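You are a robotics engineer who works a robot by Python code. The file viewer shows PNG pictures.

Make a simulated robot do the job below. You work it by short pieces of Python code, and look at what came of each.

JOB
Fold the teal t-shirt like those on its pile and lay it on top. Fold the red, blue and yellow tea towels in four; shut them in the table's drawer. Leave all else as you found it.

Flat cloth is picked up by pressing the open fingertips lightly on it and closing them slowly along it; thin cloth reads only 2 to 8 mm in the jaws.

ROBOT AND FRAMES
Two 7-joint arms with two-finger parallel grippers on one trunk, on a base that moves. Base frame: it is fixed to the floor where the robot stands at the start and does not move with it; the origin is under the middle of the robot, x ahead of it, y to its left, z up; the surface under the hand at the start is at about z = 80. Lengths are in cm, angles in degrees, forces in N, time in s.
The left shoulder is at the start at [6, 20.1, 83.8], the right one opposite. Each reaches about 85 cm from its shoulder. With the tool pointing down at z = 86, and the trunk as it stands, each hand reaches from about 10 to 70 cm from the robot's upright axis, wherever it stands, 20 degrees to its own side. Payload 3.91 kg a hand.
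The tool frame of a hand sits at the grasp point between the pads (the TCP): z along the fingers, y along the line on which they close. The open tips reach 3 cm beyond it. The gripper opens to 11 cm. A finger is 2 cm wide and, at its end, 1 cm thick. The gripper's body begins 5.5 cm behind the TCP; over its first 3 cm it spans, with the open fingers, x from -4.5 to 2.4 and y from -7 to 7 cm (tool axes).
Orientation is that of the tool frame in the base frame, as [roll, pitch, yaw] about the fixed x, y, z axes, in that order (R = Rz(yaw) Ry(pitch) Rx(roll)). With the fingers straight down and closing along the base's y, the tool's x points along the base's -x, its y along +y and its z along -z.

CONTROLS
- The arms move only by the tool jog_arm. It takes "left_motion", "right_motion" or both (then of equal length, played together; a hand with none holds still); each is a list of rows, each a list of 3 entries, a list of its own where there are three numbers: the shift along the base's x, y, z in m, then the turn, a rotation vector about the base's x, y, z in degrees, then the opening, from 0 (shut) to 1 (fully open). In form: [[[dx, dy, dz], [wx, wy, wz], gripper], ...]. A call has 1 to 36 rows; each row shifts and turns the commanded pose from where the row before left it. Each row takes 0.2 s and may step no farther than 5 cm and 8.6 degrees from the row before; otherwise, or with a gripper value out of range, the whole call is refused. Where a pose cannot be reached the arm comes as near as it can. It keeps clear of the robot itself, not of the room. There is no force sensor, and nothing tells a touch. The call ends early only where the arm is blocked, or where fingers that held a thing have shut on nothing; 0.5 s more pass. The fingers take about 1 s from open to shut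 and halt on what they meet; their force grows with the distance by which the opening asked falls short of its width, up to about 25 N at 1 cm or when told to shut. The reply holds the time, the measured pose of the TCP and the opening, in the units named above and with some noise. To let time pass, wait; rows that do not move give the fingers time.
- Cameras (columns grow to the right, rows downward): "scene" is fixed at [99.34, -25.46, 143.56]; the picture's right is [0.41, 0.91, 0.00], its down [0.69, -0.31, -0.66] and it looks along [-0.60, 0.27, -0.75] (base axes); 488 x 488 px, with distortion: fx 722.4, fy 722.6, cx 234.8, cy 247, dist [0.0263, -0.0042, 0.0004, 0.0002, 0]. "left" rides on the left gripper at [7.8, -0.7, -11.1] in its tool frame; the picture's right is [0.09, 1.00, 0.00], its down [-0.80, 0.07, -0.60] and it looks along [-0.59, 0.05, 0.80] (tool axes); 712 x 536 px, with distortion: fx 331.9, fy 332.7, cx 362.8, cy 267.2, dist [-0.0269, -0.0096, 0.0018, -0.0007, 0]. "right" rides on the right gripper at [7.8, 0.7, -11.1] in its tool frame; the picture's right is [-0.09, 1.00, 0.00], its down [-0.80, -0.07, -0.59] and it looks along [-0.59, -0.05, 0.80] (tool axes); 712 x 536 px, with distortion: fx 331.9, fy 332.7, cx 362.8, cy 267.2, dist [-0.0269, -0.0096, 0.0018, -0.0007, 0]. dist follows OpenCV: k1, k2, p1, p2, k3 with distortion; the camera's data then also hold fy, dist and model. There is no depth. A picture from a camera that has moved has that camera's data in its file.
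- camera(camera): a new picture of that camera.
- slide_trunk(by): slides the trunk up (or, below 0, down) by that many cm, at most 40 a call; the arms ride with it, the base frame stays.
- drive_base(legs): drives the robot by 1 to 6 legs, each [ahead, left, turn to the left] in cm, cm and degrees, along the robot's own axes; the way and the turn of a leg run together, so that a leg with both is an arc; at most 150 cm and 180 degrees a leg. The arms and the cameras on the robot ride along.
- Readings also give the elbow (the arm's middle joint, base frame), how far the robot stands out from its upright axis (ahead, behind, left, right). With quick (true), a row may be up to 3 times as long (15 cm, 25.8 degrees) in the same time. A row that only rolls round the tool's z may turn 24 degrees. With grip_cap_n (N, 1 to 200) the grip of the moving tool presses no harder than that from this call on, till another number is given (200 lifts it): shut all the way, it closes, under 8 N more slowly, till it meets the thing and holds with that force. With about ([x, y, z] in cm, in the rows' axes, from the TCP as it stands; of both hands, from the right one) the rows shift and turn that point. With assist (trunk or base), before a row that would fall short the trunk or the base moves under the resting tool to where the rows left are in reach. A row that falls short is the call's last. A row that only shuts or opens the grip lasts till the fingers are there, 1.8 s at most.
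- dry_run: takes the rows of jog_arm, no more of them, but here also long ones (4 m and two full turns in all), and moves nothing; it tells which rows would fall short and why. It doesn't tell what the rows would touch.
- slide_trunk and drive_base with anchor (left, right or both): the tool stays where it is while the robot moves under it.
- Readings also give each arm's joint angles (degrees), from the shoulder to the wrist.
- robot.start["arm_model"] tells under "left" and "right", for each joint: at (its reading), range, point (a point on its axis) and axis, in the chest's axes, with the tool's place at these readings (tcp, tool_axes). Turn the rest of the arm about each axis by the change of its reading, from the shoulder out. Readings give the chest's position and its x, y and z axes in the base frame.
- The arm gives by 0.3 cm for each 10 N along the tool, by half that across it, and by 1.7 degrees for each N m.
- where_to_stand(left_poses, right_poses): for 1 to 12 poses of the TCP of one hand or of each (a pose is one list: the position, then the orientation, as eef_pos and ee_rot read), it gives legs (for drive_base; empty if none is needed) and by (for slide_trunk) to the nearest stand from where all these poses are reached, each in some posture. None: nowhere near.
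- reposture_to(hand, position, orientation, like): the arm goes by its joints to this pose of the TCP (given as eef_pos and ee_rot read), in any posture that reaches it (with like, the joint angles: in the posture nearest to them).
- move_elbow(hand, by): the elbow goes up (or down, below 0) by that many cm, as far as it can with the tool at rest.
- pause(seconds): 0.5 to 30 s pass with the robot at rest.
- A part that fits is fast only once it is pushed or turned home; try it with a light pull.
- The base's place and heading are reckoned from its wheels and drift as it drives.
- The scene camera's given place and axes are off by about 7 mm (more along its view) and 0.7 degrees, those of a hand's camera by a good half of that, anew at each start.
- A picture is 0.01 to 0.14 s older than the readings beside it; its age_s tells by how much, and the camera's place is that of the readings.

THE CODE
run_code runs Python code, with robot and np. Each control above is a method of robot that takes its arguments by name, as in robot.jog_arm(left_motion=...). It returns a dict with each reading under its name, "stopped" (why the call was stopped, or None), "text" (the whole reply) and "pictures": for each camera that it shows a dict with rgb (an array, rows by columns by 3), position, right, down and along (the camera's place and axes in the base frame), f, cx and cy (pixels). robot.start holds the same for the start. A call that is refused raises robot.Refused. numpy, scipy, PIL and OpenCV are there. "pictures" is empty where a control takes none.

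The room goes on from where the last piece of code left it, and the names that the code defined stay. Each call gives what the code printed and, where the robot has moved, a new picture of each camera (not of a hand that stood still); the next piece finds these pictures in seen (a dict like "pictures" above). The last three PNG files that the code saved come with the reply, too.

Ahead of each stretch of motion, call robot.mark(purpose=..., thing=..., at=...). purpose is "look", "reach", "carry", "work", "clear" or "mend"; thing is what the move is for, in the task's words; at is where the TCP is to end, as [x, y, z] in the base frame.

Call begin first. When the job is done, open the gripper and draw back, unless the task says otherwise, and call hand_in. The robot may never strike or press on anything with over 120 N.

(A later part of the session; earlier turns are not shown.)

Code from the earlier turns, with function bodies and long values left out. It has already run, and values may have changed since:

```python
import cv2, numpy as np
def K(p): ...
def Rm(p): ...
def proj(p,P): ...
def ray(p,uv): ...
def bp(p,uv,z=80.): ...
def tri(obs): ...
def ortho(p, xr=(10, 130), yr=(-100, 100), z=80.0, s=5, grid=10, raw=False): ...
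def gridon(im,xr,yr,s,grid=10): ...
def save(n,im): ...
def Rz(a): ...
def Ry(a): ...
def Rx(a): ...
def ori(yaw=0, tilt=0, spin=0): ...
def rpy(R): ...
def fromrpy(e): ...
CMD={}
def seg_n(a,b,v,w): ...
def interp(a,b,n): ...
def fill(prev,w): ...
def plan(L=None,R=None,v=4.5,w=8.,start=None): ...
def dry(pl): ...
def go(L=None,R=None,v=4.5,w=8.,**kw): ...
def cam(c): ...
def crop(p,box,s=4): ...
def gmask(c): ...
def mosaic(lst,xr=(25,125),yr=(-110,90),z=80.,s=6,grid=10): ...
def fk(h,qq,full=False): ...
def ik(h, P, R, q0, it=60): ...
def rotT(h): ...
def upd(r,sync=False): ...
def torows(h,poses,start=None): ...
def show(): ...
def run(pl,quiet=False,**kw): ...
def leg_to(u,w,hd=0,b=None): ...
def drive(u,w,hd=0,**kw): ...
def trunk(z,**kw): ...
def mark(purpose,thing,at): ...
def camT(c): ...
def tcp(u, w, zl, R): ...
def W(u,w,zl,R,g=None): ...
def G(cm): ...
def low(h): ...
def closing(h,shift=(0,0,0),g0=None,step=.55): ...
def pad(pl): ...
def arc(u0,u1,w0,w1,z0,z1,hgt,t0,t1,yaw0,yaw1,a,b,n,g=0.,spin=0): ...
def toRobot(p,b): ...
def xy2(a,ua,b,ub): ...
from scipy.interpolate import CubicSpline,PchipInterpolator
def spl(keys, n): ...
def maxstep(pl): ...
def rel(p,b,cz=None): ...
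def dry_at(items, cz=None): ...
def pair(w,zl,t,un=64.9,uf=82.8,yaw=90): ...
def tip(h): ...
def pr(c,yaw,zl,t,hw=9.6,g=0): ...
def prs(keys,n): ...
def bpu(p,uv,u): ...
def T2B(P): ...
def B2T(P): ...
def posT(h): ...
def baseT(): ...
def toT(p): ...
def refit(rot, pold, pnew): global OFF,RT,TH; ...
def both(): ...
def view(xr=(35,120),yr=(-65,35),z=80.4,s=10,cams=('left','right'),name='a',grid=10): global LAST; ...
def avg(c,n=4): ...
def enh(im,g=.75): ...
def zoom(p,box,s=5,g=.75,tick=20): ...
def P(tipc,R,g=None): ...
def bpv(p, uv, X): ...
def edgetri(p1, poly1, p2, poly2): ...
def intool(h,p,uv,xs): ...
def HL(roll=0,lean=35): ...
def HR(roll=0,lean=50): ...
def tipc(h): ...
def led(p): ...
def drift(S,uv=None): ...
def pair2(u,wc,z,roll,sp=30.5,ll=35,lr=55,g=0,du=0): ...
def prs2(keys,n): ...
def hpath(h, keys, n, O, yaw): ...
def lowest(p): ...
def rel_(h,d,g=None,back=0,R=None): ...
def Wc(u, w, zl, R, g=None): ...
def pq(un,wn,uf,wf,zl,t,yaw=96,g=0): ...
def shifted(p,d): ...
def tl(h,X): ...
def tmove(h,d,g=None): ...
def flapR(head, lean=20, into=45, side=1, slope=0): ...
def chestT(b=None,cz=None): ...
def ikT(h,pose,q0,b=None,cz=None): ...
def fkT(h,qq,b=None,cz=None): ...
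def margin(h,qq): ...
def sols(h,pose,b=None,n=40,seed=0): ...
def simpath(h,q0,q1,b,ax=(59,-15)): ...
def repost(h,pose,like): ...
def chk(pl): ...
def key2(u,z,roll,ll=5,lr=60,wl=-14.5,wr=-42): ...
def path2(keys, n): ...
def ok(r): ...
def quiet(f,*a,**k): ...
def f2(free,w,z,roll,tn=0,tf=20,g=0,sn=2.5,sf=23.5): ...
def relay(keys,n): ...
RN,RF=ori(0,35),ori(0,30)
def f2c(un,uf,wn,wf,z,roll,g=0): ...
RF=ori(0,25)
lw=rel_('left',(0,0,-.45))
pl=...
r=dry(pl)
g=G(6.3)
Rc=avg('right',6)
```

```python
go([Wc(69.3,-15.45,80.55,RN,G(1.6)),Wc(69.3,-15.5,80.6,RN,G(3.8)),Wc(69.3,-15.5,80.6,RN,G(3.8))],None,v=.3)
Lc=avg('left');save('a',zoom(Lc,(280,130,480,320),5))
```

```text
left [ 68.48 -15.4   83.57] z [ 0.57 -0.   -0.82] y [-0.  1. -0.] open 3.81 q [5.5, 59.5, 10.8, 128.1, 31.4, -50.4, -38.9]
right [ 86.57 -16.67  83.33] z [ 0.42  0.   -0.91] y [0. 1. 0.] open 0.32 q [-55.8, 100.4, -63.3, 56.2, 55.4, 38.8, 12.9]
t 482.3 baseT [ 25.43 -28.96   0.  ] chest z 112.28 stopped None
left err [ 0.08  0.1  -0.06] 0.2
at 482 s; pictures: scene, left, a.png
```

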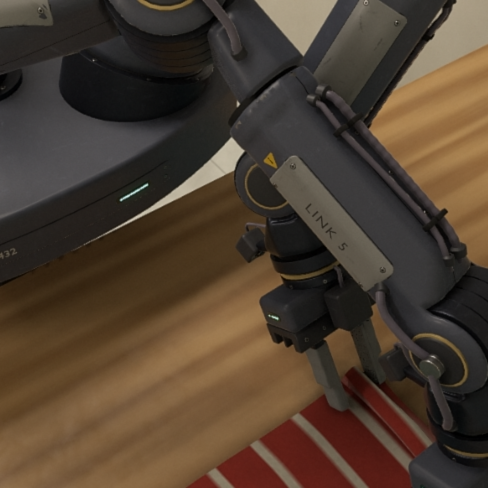

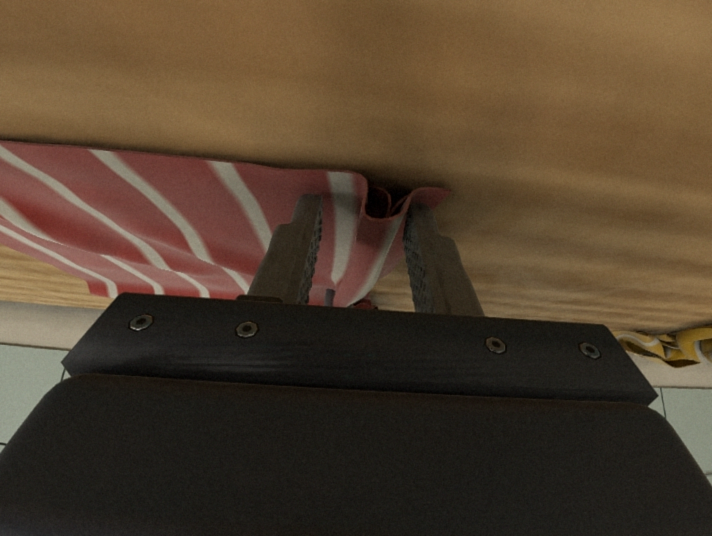

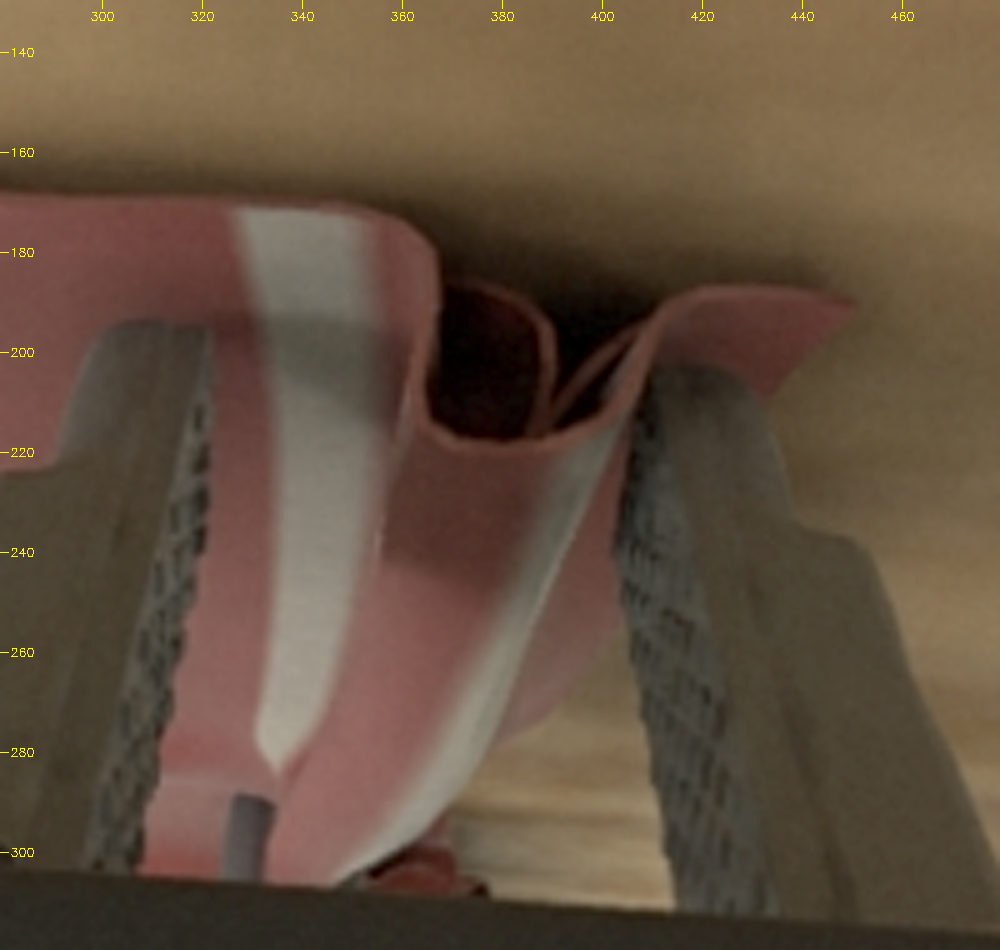

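```python
a=plan([Wc(69.3,-15.5,79.92,RN,G(3.8))],None,v=.35)
run(a,quiet=True);run({'left':closing('left',(0,-1.0,0))+[[CMD['left'][0]+[0,-1,0],RN,0.]]*2})
Lc=avg('left');save('a',zoom(Lc,(280,130,480,320),5))
```

```text
left [ 68.48 -16.44  83.19] z [ 0.58 -0.   -0.81] y [ 0.  1. -0.] open 0.49 q [4.0, 61.4, 11.1, 127.4, 32.0, -52.2, -38.2]
right [ 86.56 -16.66  83.33] z [ 0.42  0.   -0.91] y [0. 1. 0.] open 0.32 q [-55.7, 100.5, -63.3, 56.1, 55.4, 38.8, 13.0]
t 484.9 baseT [ 25.43 -28.95   0.  ] chest z 112.29 stopped None
left err [0.08 0.06 0.24] 0.5
at 485 s; pictures: scene, left, a.png
```

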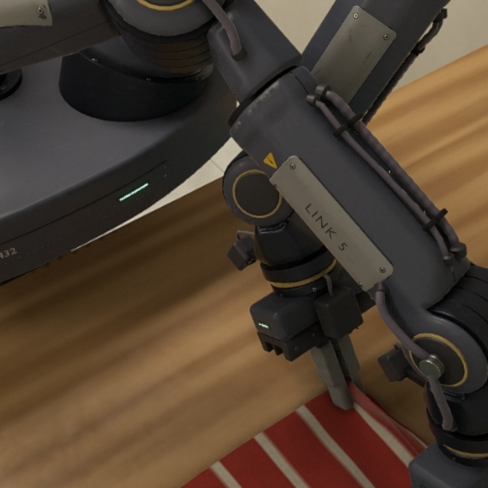

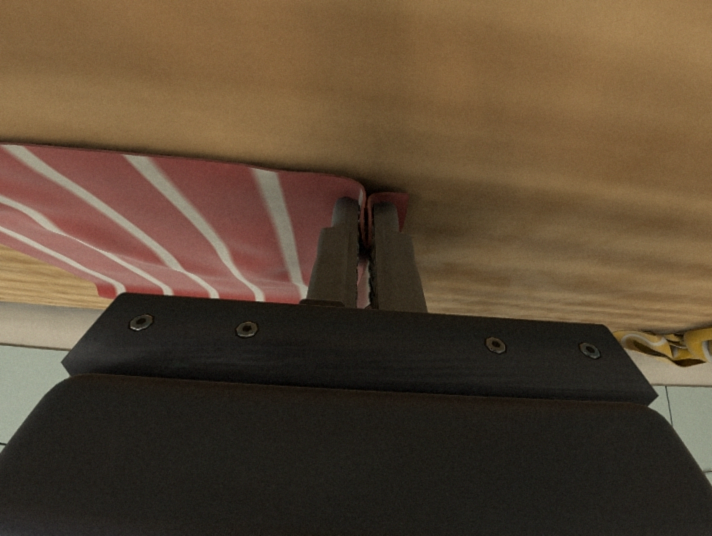

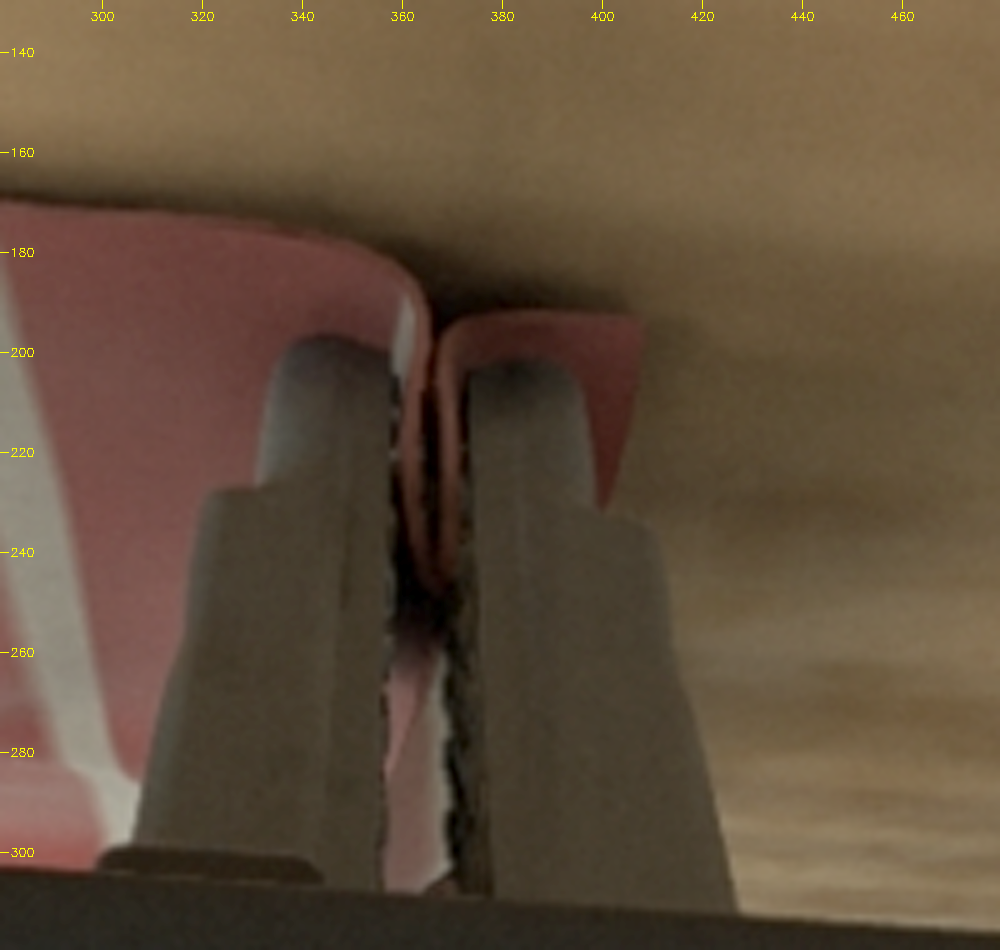

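```python
tn,tf=tipc('left'),tipc('right');print(tn,tf)
def arc2(keys,n,un=tn[0],uf=tf[0]):
    k=np.array(keys,float);f=PchipInterpolator(np.arange(len(k)),k);L=[];R=[]
    for w,z,ro,g in f(np.linspace(0,len(k)-1,n+1)[1:]):
        L.append(list(P((un,w,z),Rx(ro)@RN,g)));R.append(list(P((uf,w,z),Rx(ro)@RF,g)))
    return {'left':L,'right':R}
K1=[(-16.6,80.6,0,0),(-18,84.5,4,0),(-23,88,16,0)];K2=[(-23,88,16,0),(-28,87.8,30,0),(-32.3,85.8,44,0),(-34.6,83.1,55,0)]
p1=arc2(K1,7);p2=arc2(K2,9);r=dry({h:p1[h]+p2[h] for h in p1});print([lowest(p2[h][-1]) for h in p2])
```

```text
[ 70.11915204 -16.5         80.49357644] [ 87.80630779 -16.7         80.30261826]
dry 16 rows step 1 : every row is in reach
[80.6, 81.2]
at 485 s; pictures: scene
```

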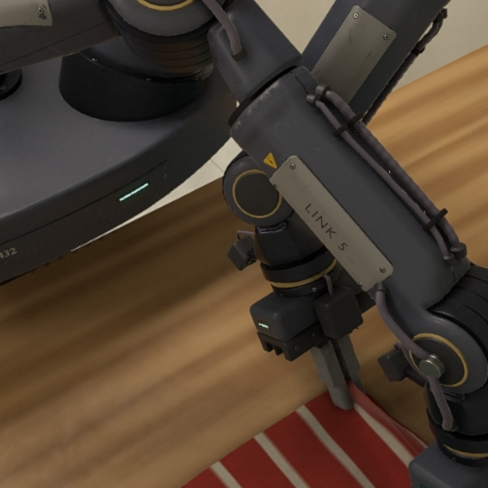

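```python
mark('work','red tea towel',p2['right'][-1][0]);run(p1)
```

```text
left [ 68.5  -23.68  90.34] z [ 0.58  0.22 -0.79] y [0.   0.96 0.27] open 0.49 q [-18.6, 57.4, 16.0, 120.8, 71.9, -60.0, -60.3]
right [ 86.5  -23.88  90.66] z [ 0.42  0.25 -0.87] y [0.   0.96 0.27] open 0.32 q [-48.1, 76.2, -47.7, 78.3, 69.5, 28.6, -21.6]
t 487.3 baseT [ 25.43 -28.95   0.  ] chest z 112.39 stopped None
left err [ 0.1  -0.01 -0.02] 0.5
right err [-0.04 -0.13  0.05] 0.2
at 487 s; pictures: scene, right, left
```

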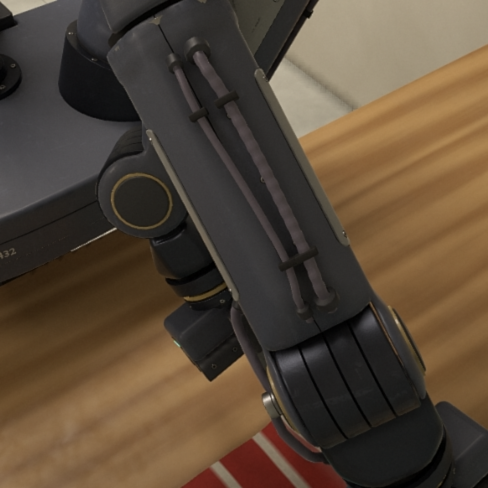

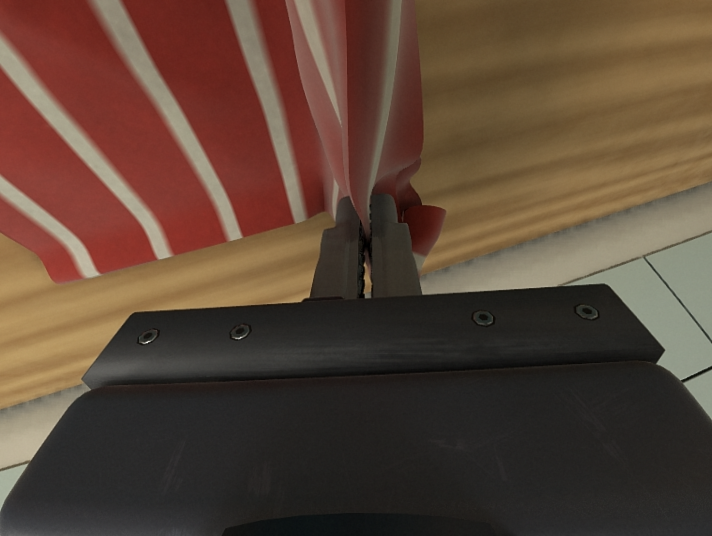

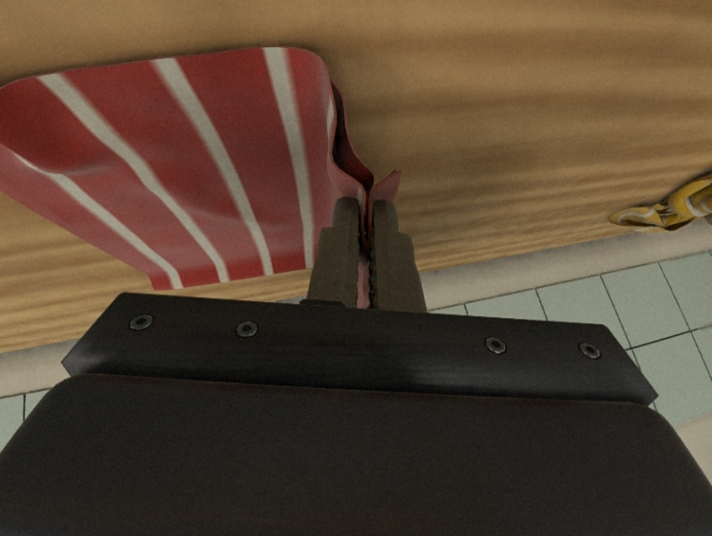

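```python
run(p2)
Lc=avg('left');Rc=avg('right')
save('a',np.hstack([ortho(Lc,(60,100),(-50,-15),80.4,16,5),ortho(Rc,(60,100),(-50,-15),80.4,16,5)]))
```

```text
left [ 68.4  -36.63  84.48] z [ 0.57  0.67 -0.47] y [0.   0.58 0.82] open 0.49 q [-43.5, 92.5, 12.5, 75.0, 96.5, -91.5, -92.0]
right [ 86.5  -36.86  84.71] z [ 0.42  0.74 -0.52] y [0.   0.57 0.82] open 0.32 q [-3.9, 71.4, -22.2, 81.5, 97.7, 51.5, -74.3]
t 490.4 baseT [ 25.43 -28.96   0.  ] chest z 112.35 stopped None
left err [ 0.   -0.02 -0.03] 0.2
right err [-0.04 -0.04  0.05] 0.2
at 490 s; pictures: scene, right, left, a.png
```

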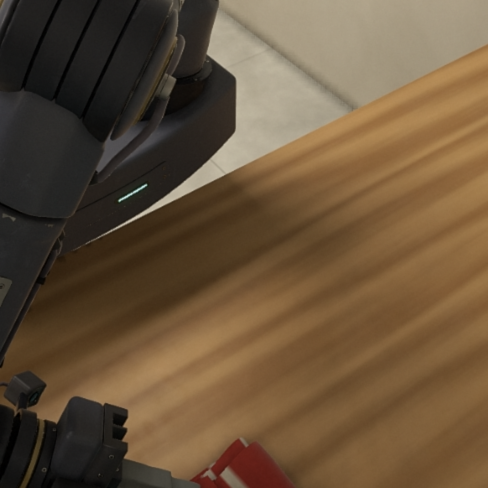

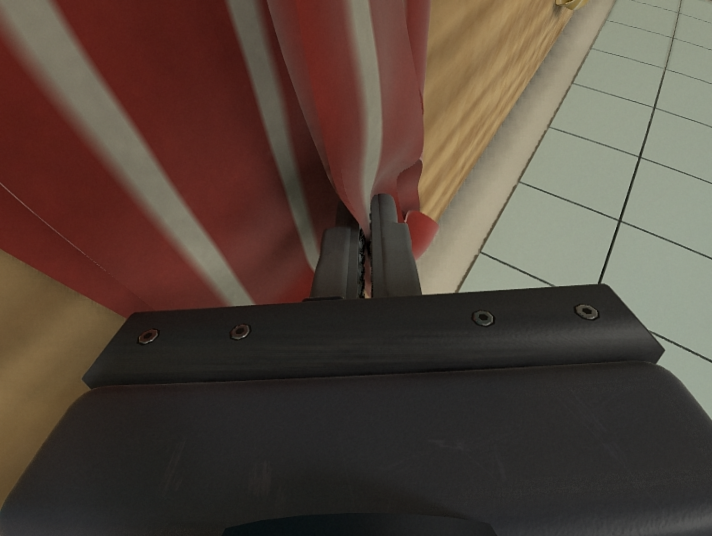

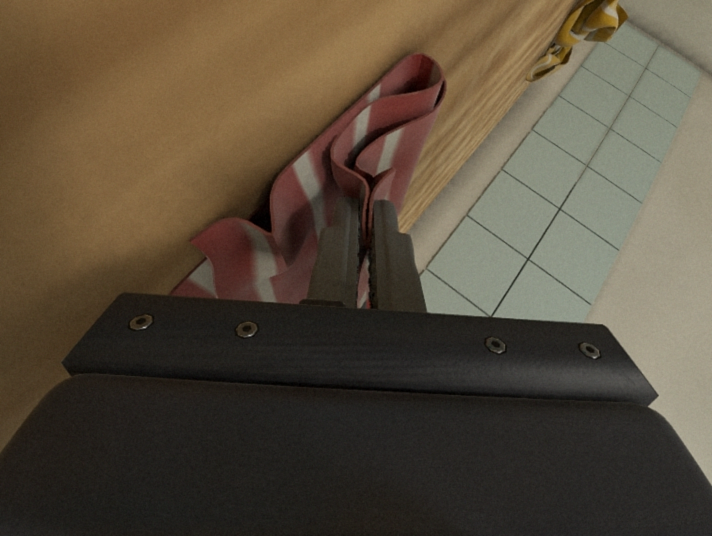

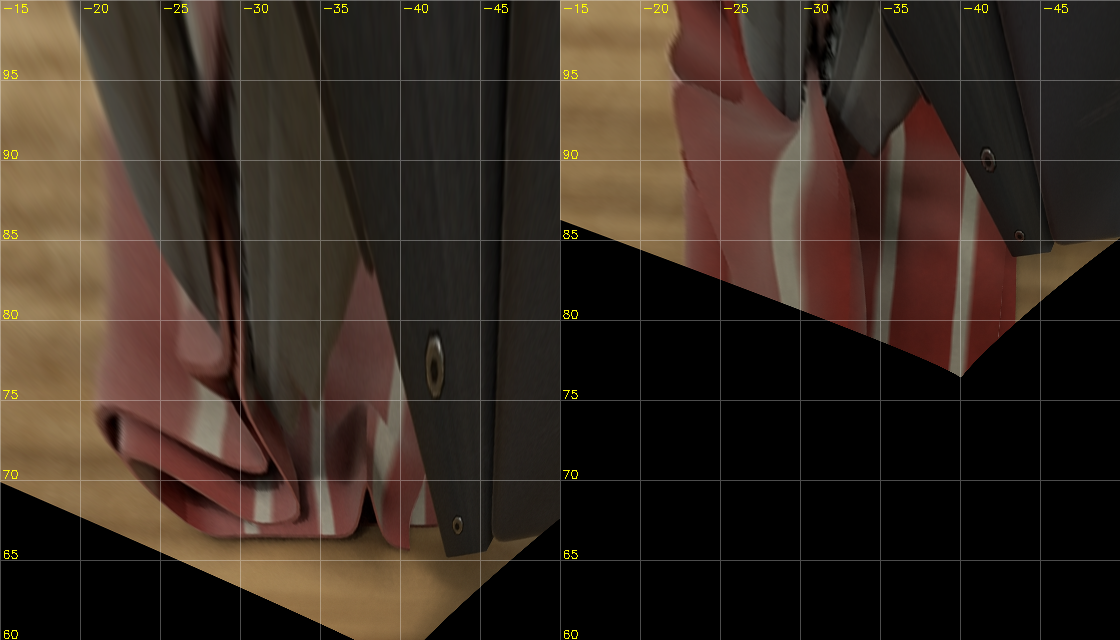

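```python
S=avg('scene',6)
save('a',zoom(S,(150,410,330,488),6));save('b',zoom(Lc,(160,30,480,310),3.5,g=.6))
print(bpu(Lc,[(420,53),(444,75),(445,95),(380,100),(305,158),(272,200),(190,241),(333,160)],67.2))
print(bpu(Lc,[(420,53),(444,75),(445,95)],68))
```

```text
[[ 67.2 -26.9  80.4]
 [ 67.2 -27.3  82. ]
 [ 67.2 -28.3  82.8]
 [ 67.2 -30.6  80.7]
 [ 67.2 -35.1  80.2]
 [ 67.2 -37.4  80.6]
 [ 67.2 -40.6  79.4]
 [ 67.2 -34.4  81.2]]
[[ 68.  -25.9  79.9]
 [ 68.  -26.3  81.7]
 [ 68.  -27.4  82.5]]
at 490 s; pictures: a.png, b.png
```

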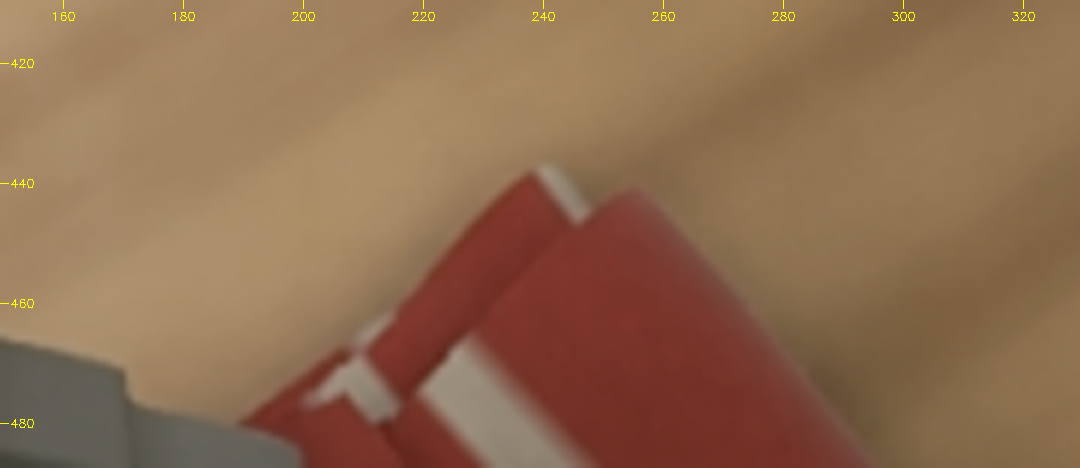

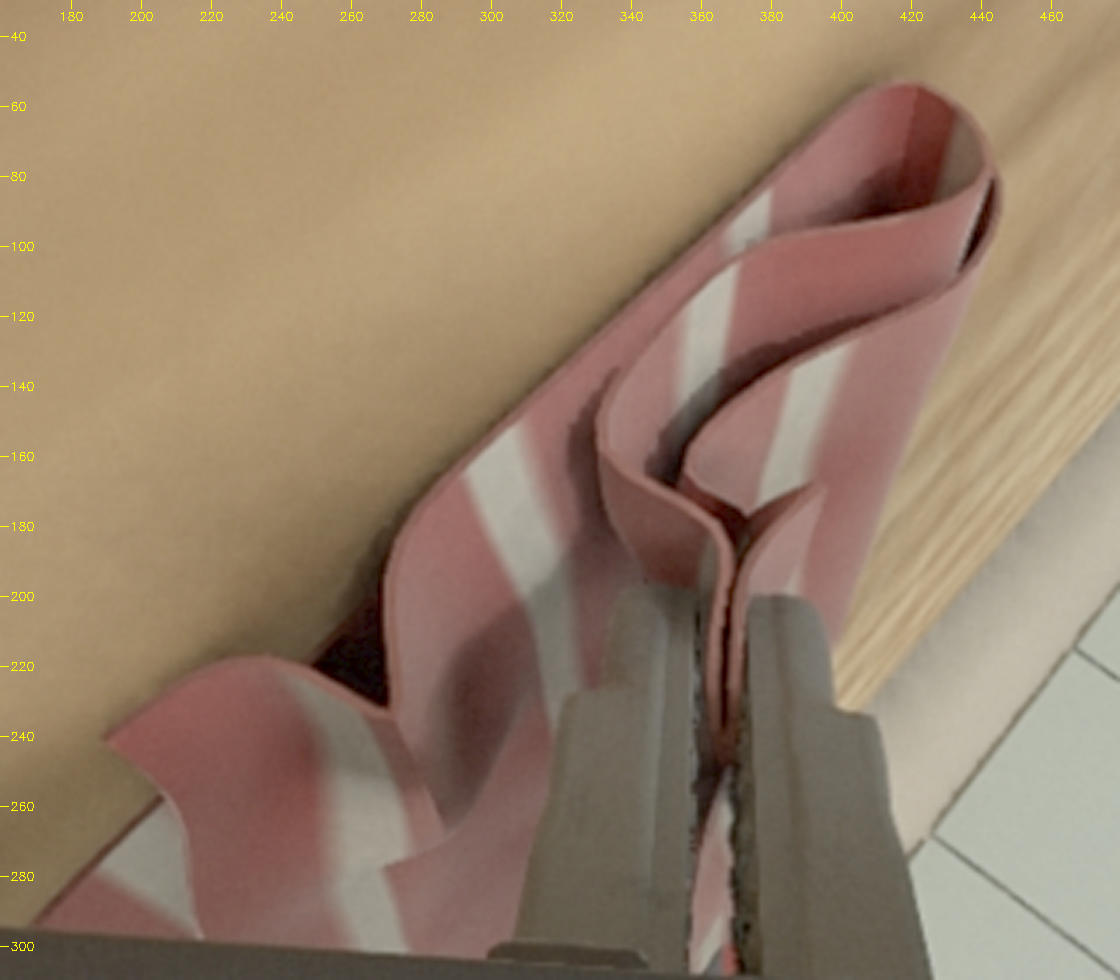

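```python
def opn(h,d,g):
    p,R,_=CMD[h];return (p+np.array(d,float)+R[:,1]*g/2,R,G(g))
d=(0,-1.1,0)
Lw=[opn('left',d,0),opn('left',d,5.5),opn('left',d,5.5)];Rw=[opn('right',d,0),opn('right',d,5.5),opn('right',d,5.5)]
pl=plan(Lw,Rw,v=.6);r=dry(pl)
if ok(r):
    mark('clear','red tea towel',Rw[-1][0]);run(pl)
    Lc=avg('left');save('b',zoom(Lc,(130,30,480,310),3.2,g=.6))
```

```text
dry 8 rows step 1 : every row is in reach
left [ 68.41 -36.12  86.7 ] z [ 0.57  0.67 -0.47] y [0.   0.58 0.82] open 5.49 q [-43.3, 88.9, 13.1, 78.1, 97.0, -92.2, -92.4]
right [ 86.51 -36.36  86.94] z [ 0.42  0.74 -0.52] y [0.   0.57 0.82] open 5.49 q [-6.2, 68.6, -23.1, 83.5, 97.4, 51.2, -72.5]
t 492.2 baseT [ 25.43 -28.95   0.  ] chest z 112.41 stopped None
left err [ 0.01  0.01 -0.06] 0.2
right err [-0.03 -0.01  0.03] 0.2
at 492 s; pictures: scene, right, left, b.png
```

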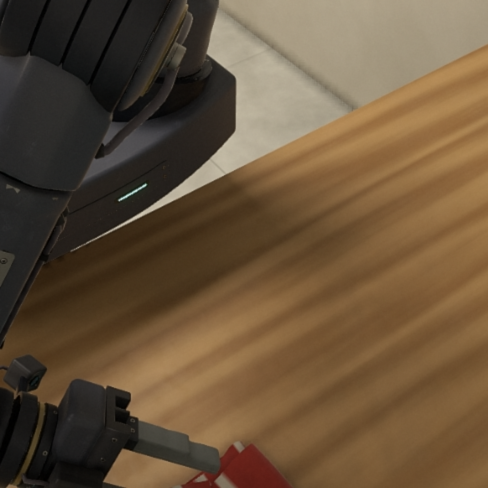

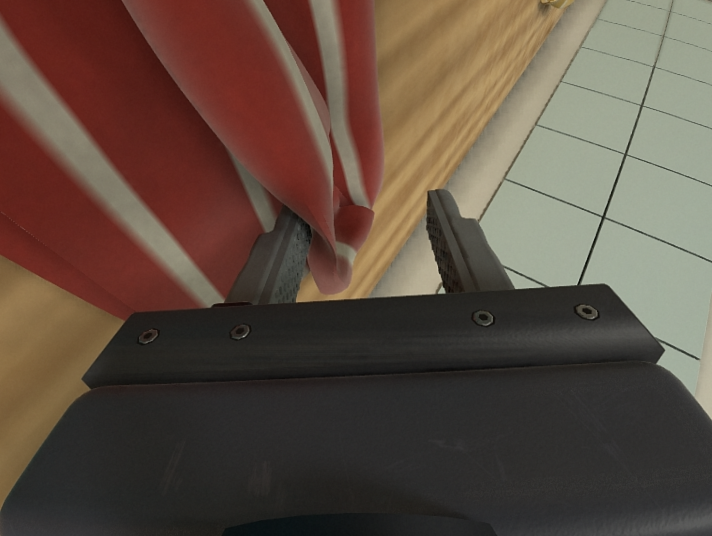

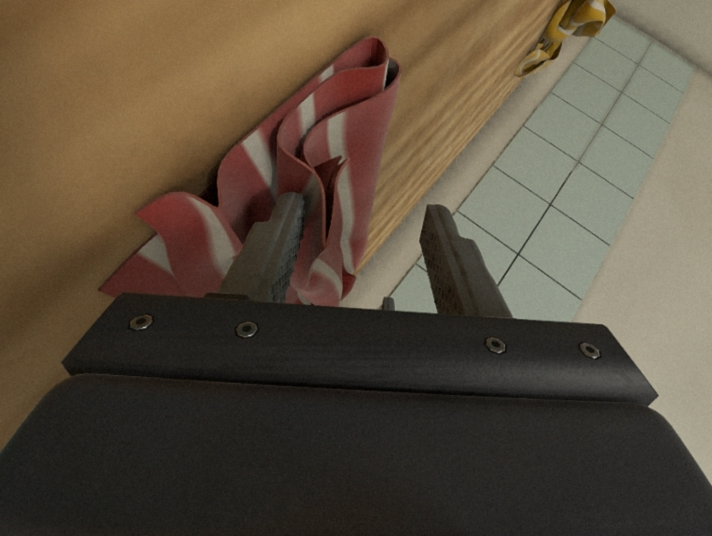

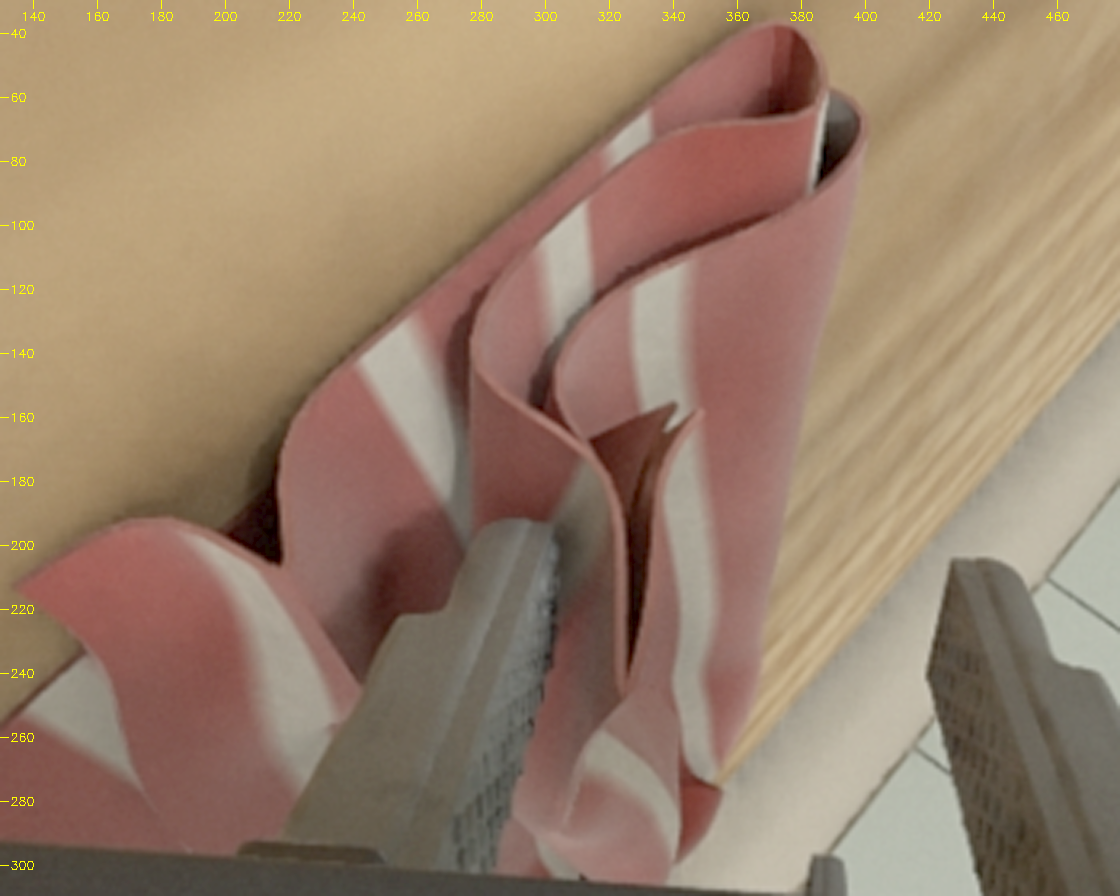

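```python
def shv(w,z,ro,g,un=70.1,uf=88.2,RNs=RN,RFs=RF):
    # (w,z): tip of the +y finger (centre of its end face)
    o=[]
    for u,R0_ in((un,RNs),(uf,RFs)):
        R=Rx(ro)@R0_;o.append(P(np.array([u,w,z])-R[:,1]*(g/2+.5),R,G(g)))
    return o
a=[rel_('left',(1.8,0,.2),G(5.5),4.2),rel_('right',(1.3,0,.2),G(5.5),4.2)]
b=shv(-33,88.5,15,5.5);c=shv(-29.5,85,-25,5.5)
pl=plan([a[0],b[0],c[0]],[a[1],b[1],c[1]],v=[1.2,3,3]);r=dry(pl);print([min(lowest(p) for p in pl[h]) for h in pl])
rest=[shv(-31.5,82.6,-25,5.5),shv(-34,81.7,-25,5.5),shv(-39,81.7,-20,5.5),shv(-45,81.7,-10,5.5)]
r2=dry({'left':pl['left']+[x[0] for x in rest],'right':pl['right']+[x[1] for x in rest]})
```

```text
dry 14 rows step 1 : every row is in reach
[82.5, 82.6]
dry 18 rows step 1 : every row is in reach
at 492 s; pictures: scene
```

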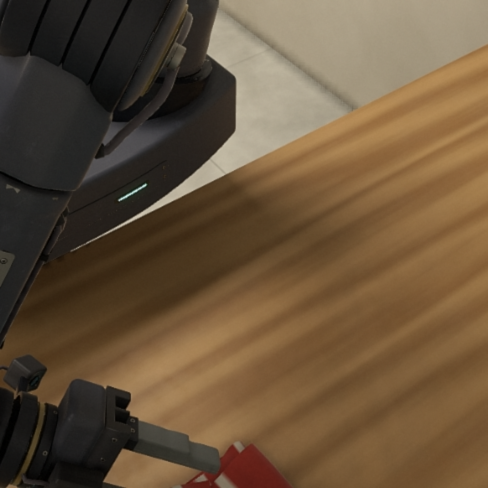

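```python
mark('mend','red tea towel',pl['right'][-1][0]);run(pl)
Lc=avg('left');Rc=avg('right');save('a',zoom(Lc,(130,30,520,310),3,g=.6));save('b',zoom(Rc,(130,0,520,310),3,g=.6))
```

```text
left [ 68.43 -31.34  88.53] z [ 0.58 -0.34 -0.74] y [-0.    0.91 -0.42] open 5.49 q [21.1, 79.9, 50.2, 123.9, 34.7, -63.8, -51.8]
right [ 86.88 -31.34  88.9 ] z [ 0.42 -0.38 -0.82] y [-0.01  0.91 -0.42] open 5.49 q [-58.1, 98.6, -73.5, 69.6, 42.1, 42.8, 5.5]
t 497.4 baseT [ 25.43 -28.95   0.  ] chest z 112.46 stopped None
left err [ 0.05  0.07 -0.07] 0.3
right err [-0.06 -0.04  0.06] 0.3
at 497 s; pictures: scene, right, left, a.png, b.png
```

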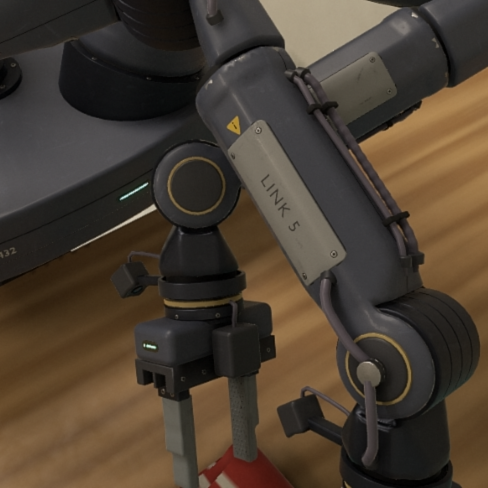

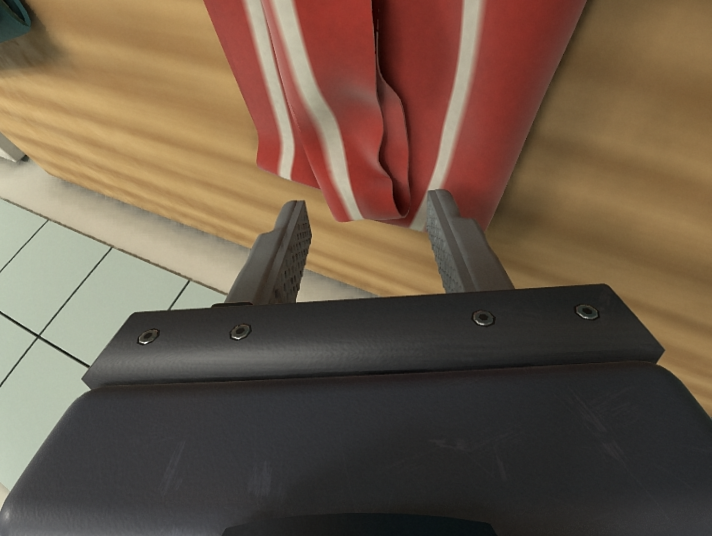

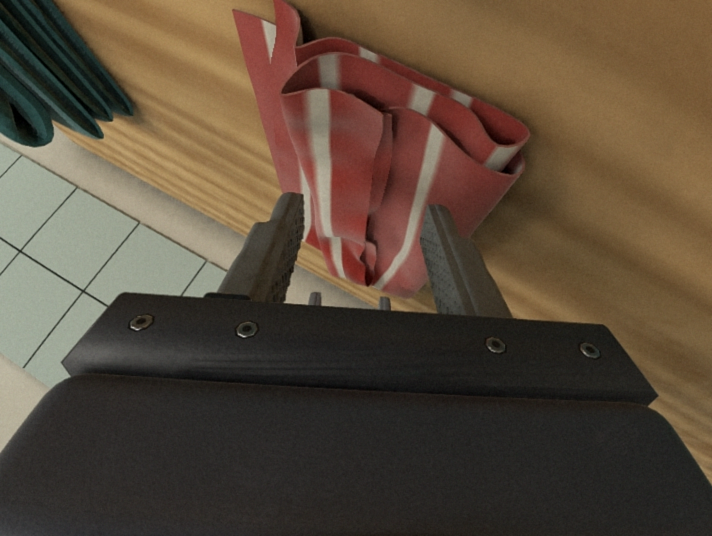

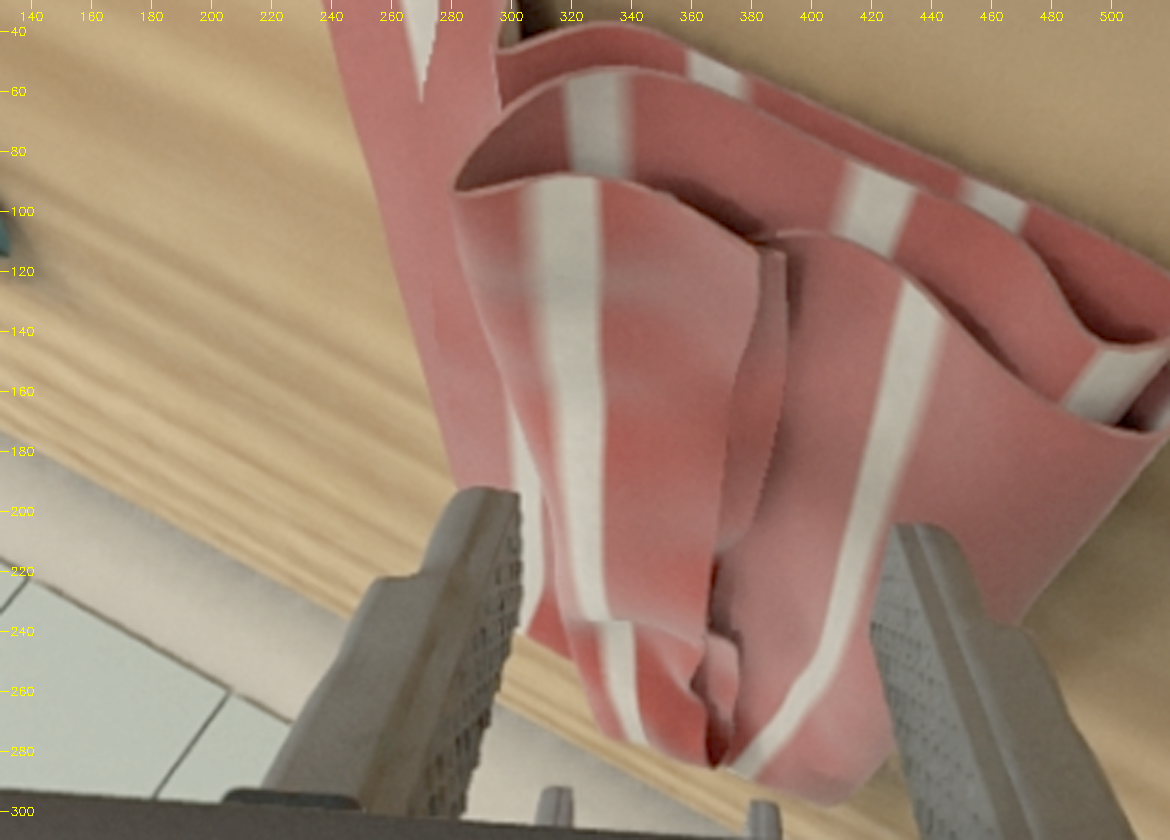

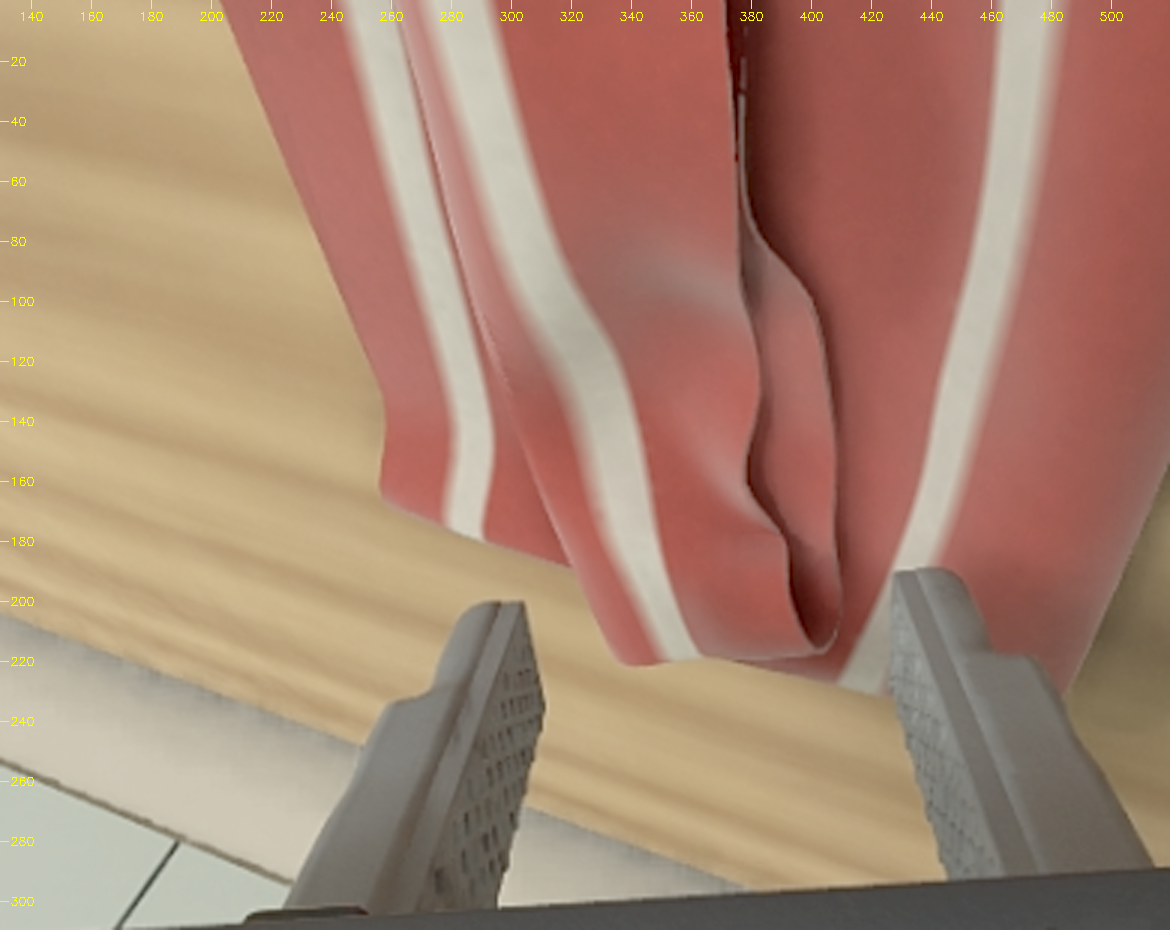

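```python
print(tri([(Lc,(368,286)),(Rc,(404,216))]),tri([(Lc,(343,277)),(Rc,(357,218))]),tri([(Lc,(378,288)),(Rc,(417,228))]))
for u in (67.3,68,68.7): print(u,bpu(Lc,[(383,111),(392,114),(281,92),(318,88),(330,53),(422,88),(437,128)],u).tolist())
for z in (81,81.5,82): print(z,bp(Rc,[(376,20),(378,60),(400,100),(408,160),(380,120),(268,20)],z).tolist())
```

```text
(array([ 91.44, -31.61,  83.06]), array([0.14, 0.14])) (array([ 93.11, -34.84,  83.06]), array([0.09, 0.09])) (array([ 93.36, -30.73,  82.24]), array([0.05, 0.05]))
67.3 [[67.3, -33.8, 82.4], [67.3, -33.3, 82.3], [67.3, -38.2, 83.9], [67.3, -36.9, 82.8], [67.3, -37.5, 80.6], [67.3, -32.8, 80.2], [67.3, -31.3, 82.0]]
68 [[68.0, -34.0, 81.8], [68.0, -33.5, 81.7], [68.0, -38.6, 83.3], [68.0, -37.3, 82.2], [68.0, -38.0, 79.8], [68.0, -33.0, 79.4], [68.0, -31.4, 81.3]]
68.7 [[68.7, -34.2, 81.1], [68.7, -33.7, 81.0], [68.7, -39.1, 82.7], [68.7, -37.7, 81.5], [68.7, -38.4, 79.1], [68.7, -33.1, 78.7], [68.7, -31.4, 80.6]]
81 [[81.87, -33.69, 81.0], [83.49, -33.67, 81.0], [85.25, -32.6, 81.0], [88.92, -32.03, 81.0], [86.63, -33.68, 81.0], [82.41, -39.06, 81.0]]
81.5 [[81.62, -33.48, 81.5], [83.19, -33.46, 81.5], [84.88, -32.43, 81.5], [88.42, -31.88, 81.5], [86.21, -33.47, 81.5], [82.14, -38.66, 81.5]]
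82 [[81.38, -33.27, 82.0], [82.88, -33.25, 82.0], [84.52, -32.26, 82.0], [87.92, -31.73, 82.0], [85.8, -33.26, 82.0], [81.88, -38.26, 82.0]]
at 497 s; pictures: none, as the robot has not moved
```

```python
for tn_,tf_ in ((12,12),(20,15),(25,18),(30,20)):
    A,B=ori(0,tn_),ori(0,tf_)
    ks=[(-30.2,83,-35),(-31.3,81.3,-35),(-34,81.2,-35),(-37,81.6,-35),(-40,82,-30),(-43,81.6,-20),(-46,81.5,-10)]
    rest=[shv(*k,5.5,70.8,88.6,A,B) for k in ks]
    r2=quiet(dry,{'left':[x[0] for x in rest],'right':[x[1] for x in rest]});print(tn_,tf_,r2['text'][:200])
```

```text
12 12 every row is in reach
20 15 left hand would fall short: row 1 (row 1: the arm would meet the other arm; short by 1.0 cm and 9.0 degrees; the last pose is in reach with the trunk moved by -5.0 cm; with assist the robot looks for 
25 18 left hand would fall short: row 1 (row 1: the arm would meet the other arm; short by 0.5 cm and 4.0 degrees; the last pose is in reach with the trunk moved by -5.0 cm; with assist the robot looks for 
30 20 every row is in reach
at 497 s; pictures: scene
```

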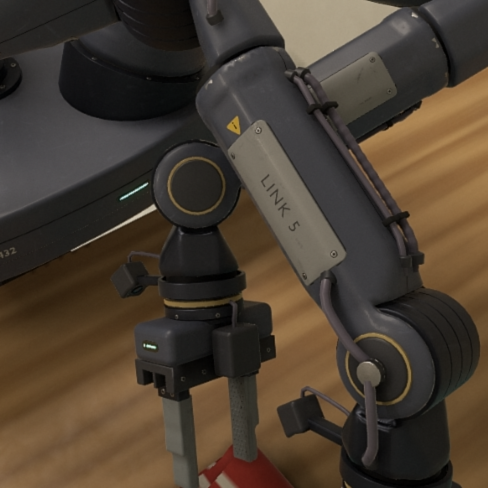

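```python
A,B=ori(0,14),ori(0,12)
def sh2(wn,wf,zn,zf,ro,g):
    return shv(wn,zn,ro,g,70.8,88.6,A,B)[0],shv(wf,zf,ro,g,70.8,88.6,A,B)[1]
ks=[sh2(-30.6,-29.4,83.6,83.8,-12,10.5),sh2(-31.6,-30.3,81.1,81.3,-10,10.5),sh2(-37,-36,81.05,81.15,-10,10.5)]
ks2=[sh2(-41,-40.5,81.2,81.4,-10,10.5),sh2(-45,-45,81.2,81.6,-10,10.5)]
pl=plan([k[0] for k in ks],[k[1] for k in ks],v=[1.5,1.,.9]);r=dry({'left':pl['left']+[k[0] for k in ks2],'right':pl['right']+[k[1] for k in ks2]})
print([min(lowest(p) for p in pl[h]) for h in pl])
if ok(r):
    run(pl);Lc=avg('left');Rc=avg('right');save('a',zoom(Lc,(200,60,600,330),3,g=.6));save('b',zoom(Rc,(200,0,600,310),3,g=.6))
```

```text
dry 16 rows step 1 : every row is in reach
[80.7, 80.9]
left [ 70.1  -42.17  84.82] z [ 0.24 -0.16 -0.96] y [ 0.    0.99 -0.17] open 10.54 q [1.9, 92.3, 58.4, 91.1, 71.6, -69.6, -84.1]
right [ 87.98 -41.19  85.09] z [ 0.21 -0.17 -0.96] y [-0.    0.98 -0.17] open 10.54 q [-38.5, 87.1, -63.1, 68.8, 47.4, 44.1, -12.9]
t 500.8 baseT [ 25.43 -28.95   0.  ] chest z 112.39 stopped None
left err [ 0.03 -0.02 -0.1 ] 0.4
right err [ 0.   -0.04  0.05] 0.3
at 503 s; pictures: scene, right, left, a.png, b.png
```

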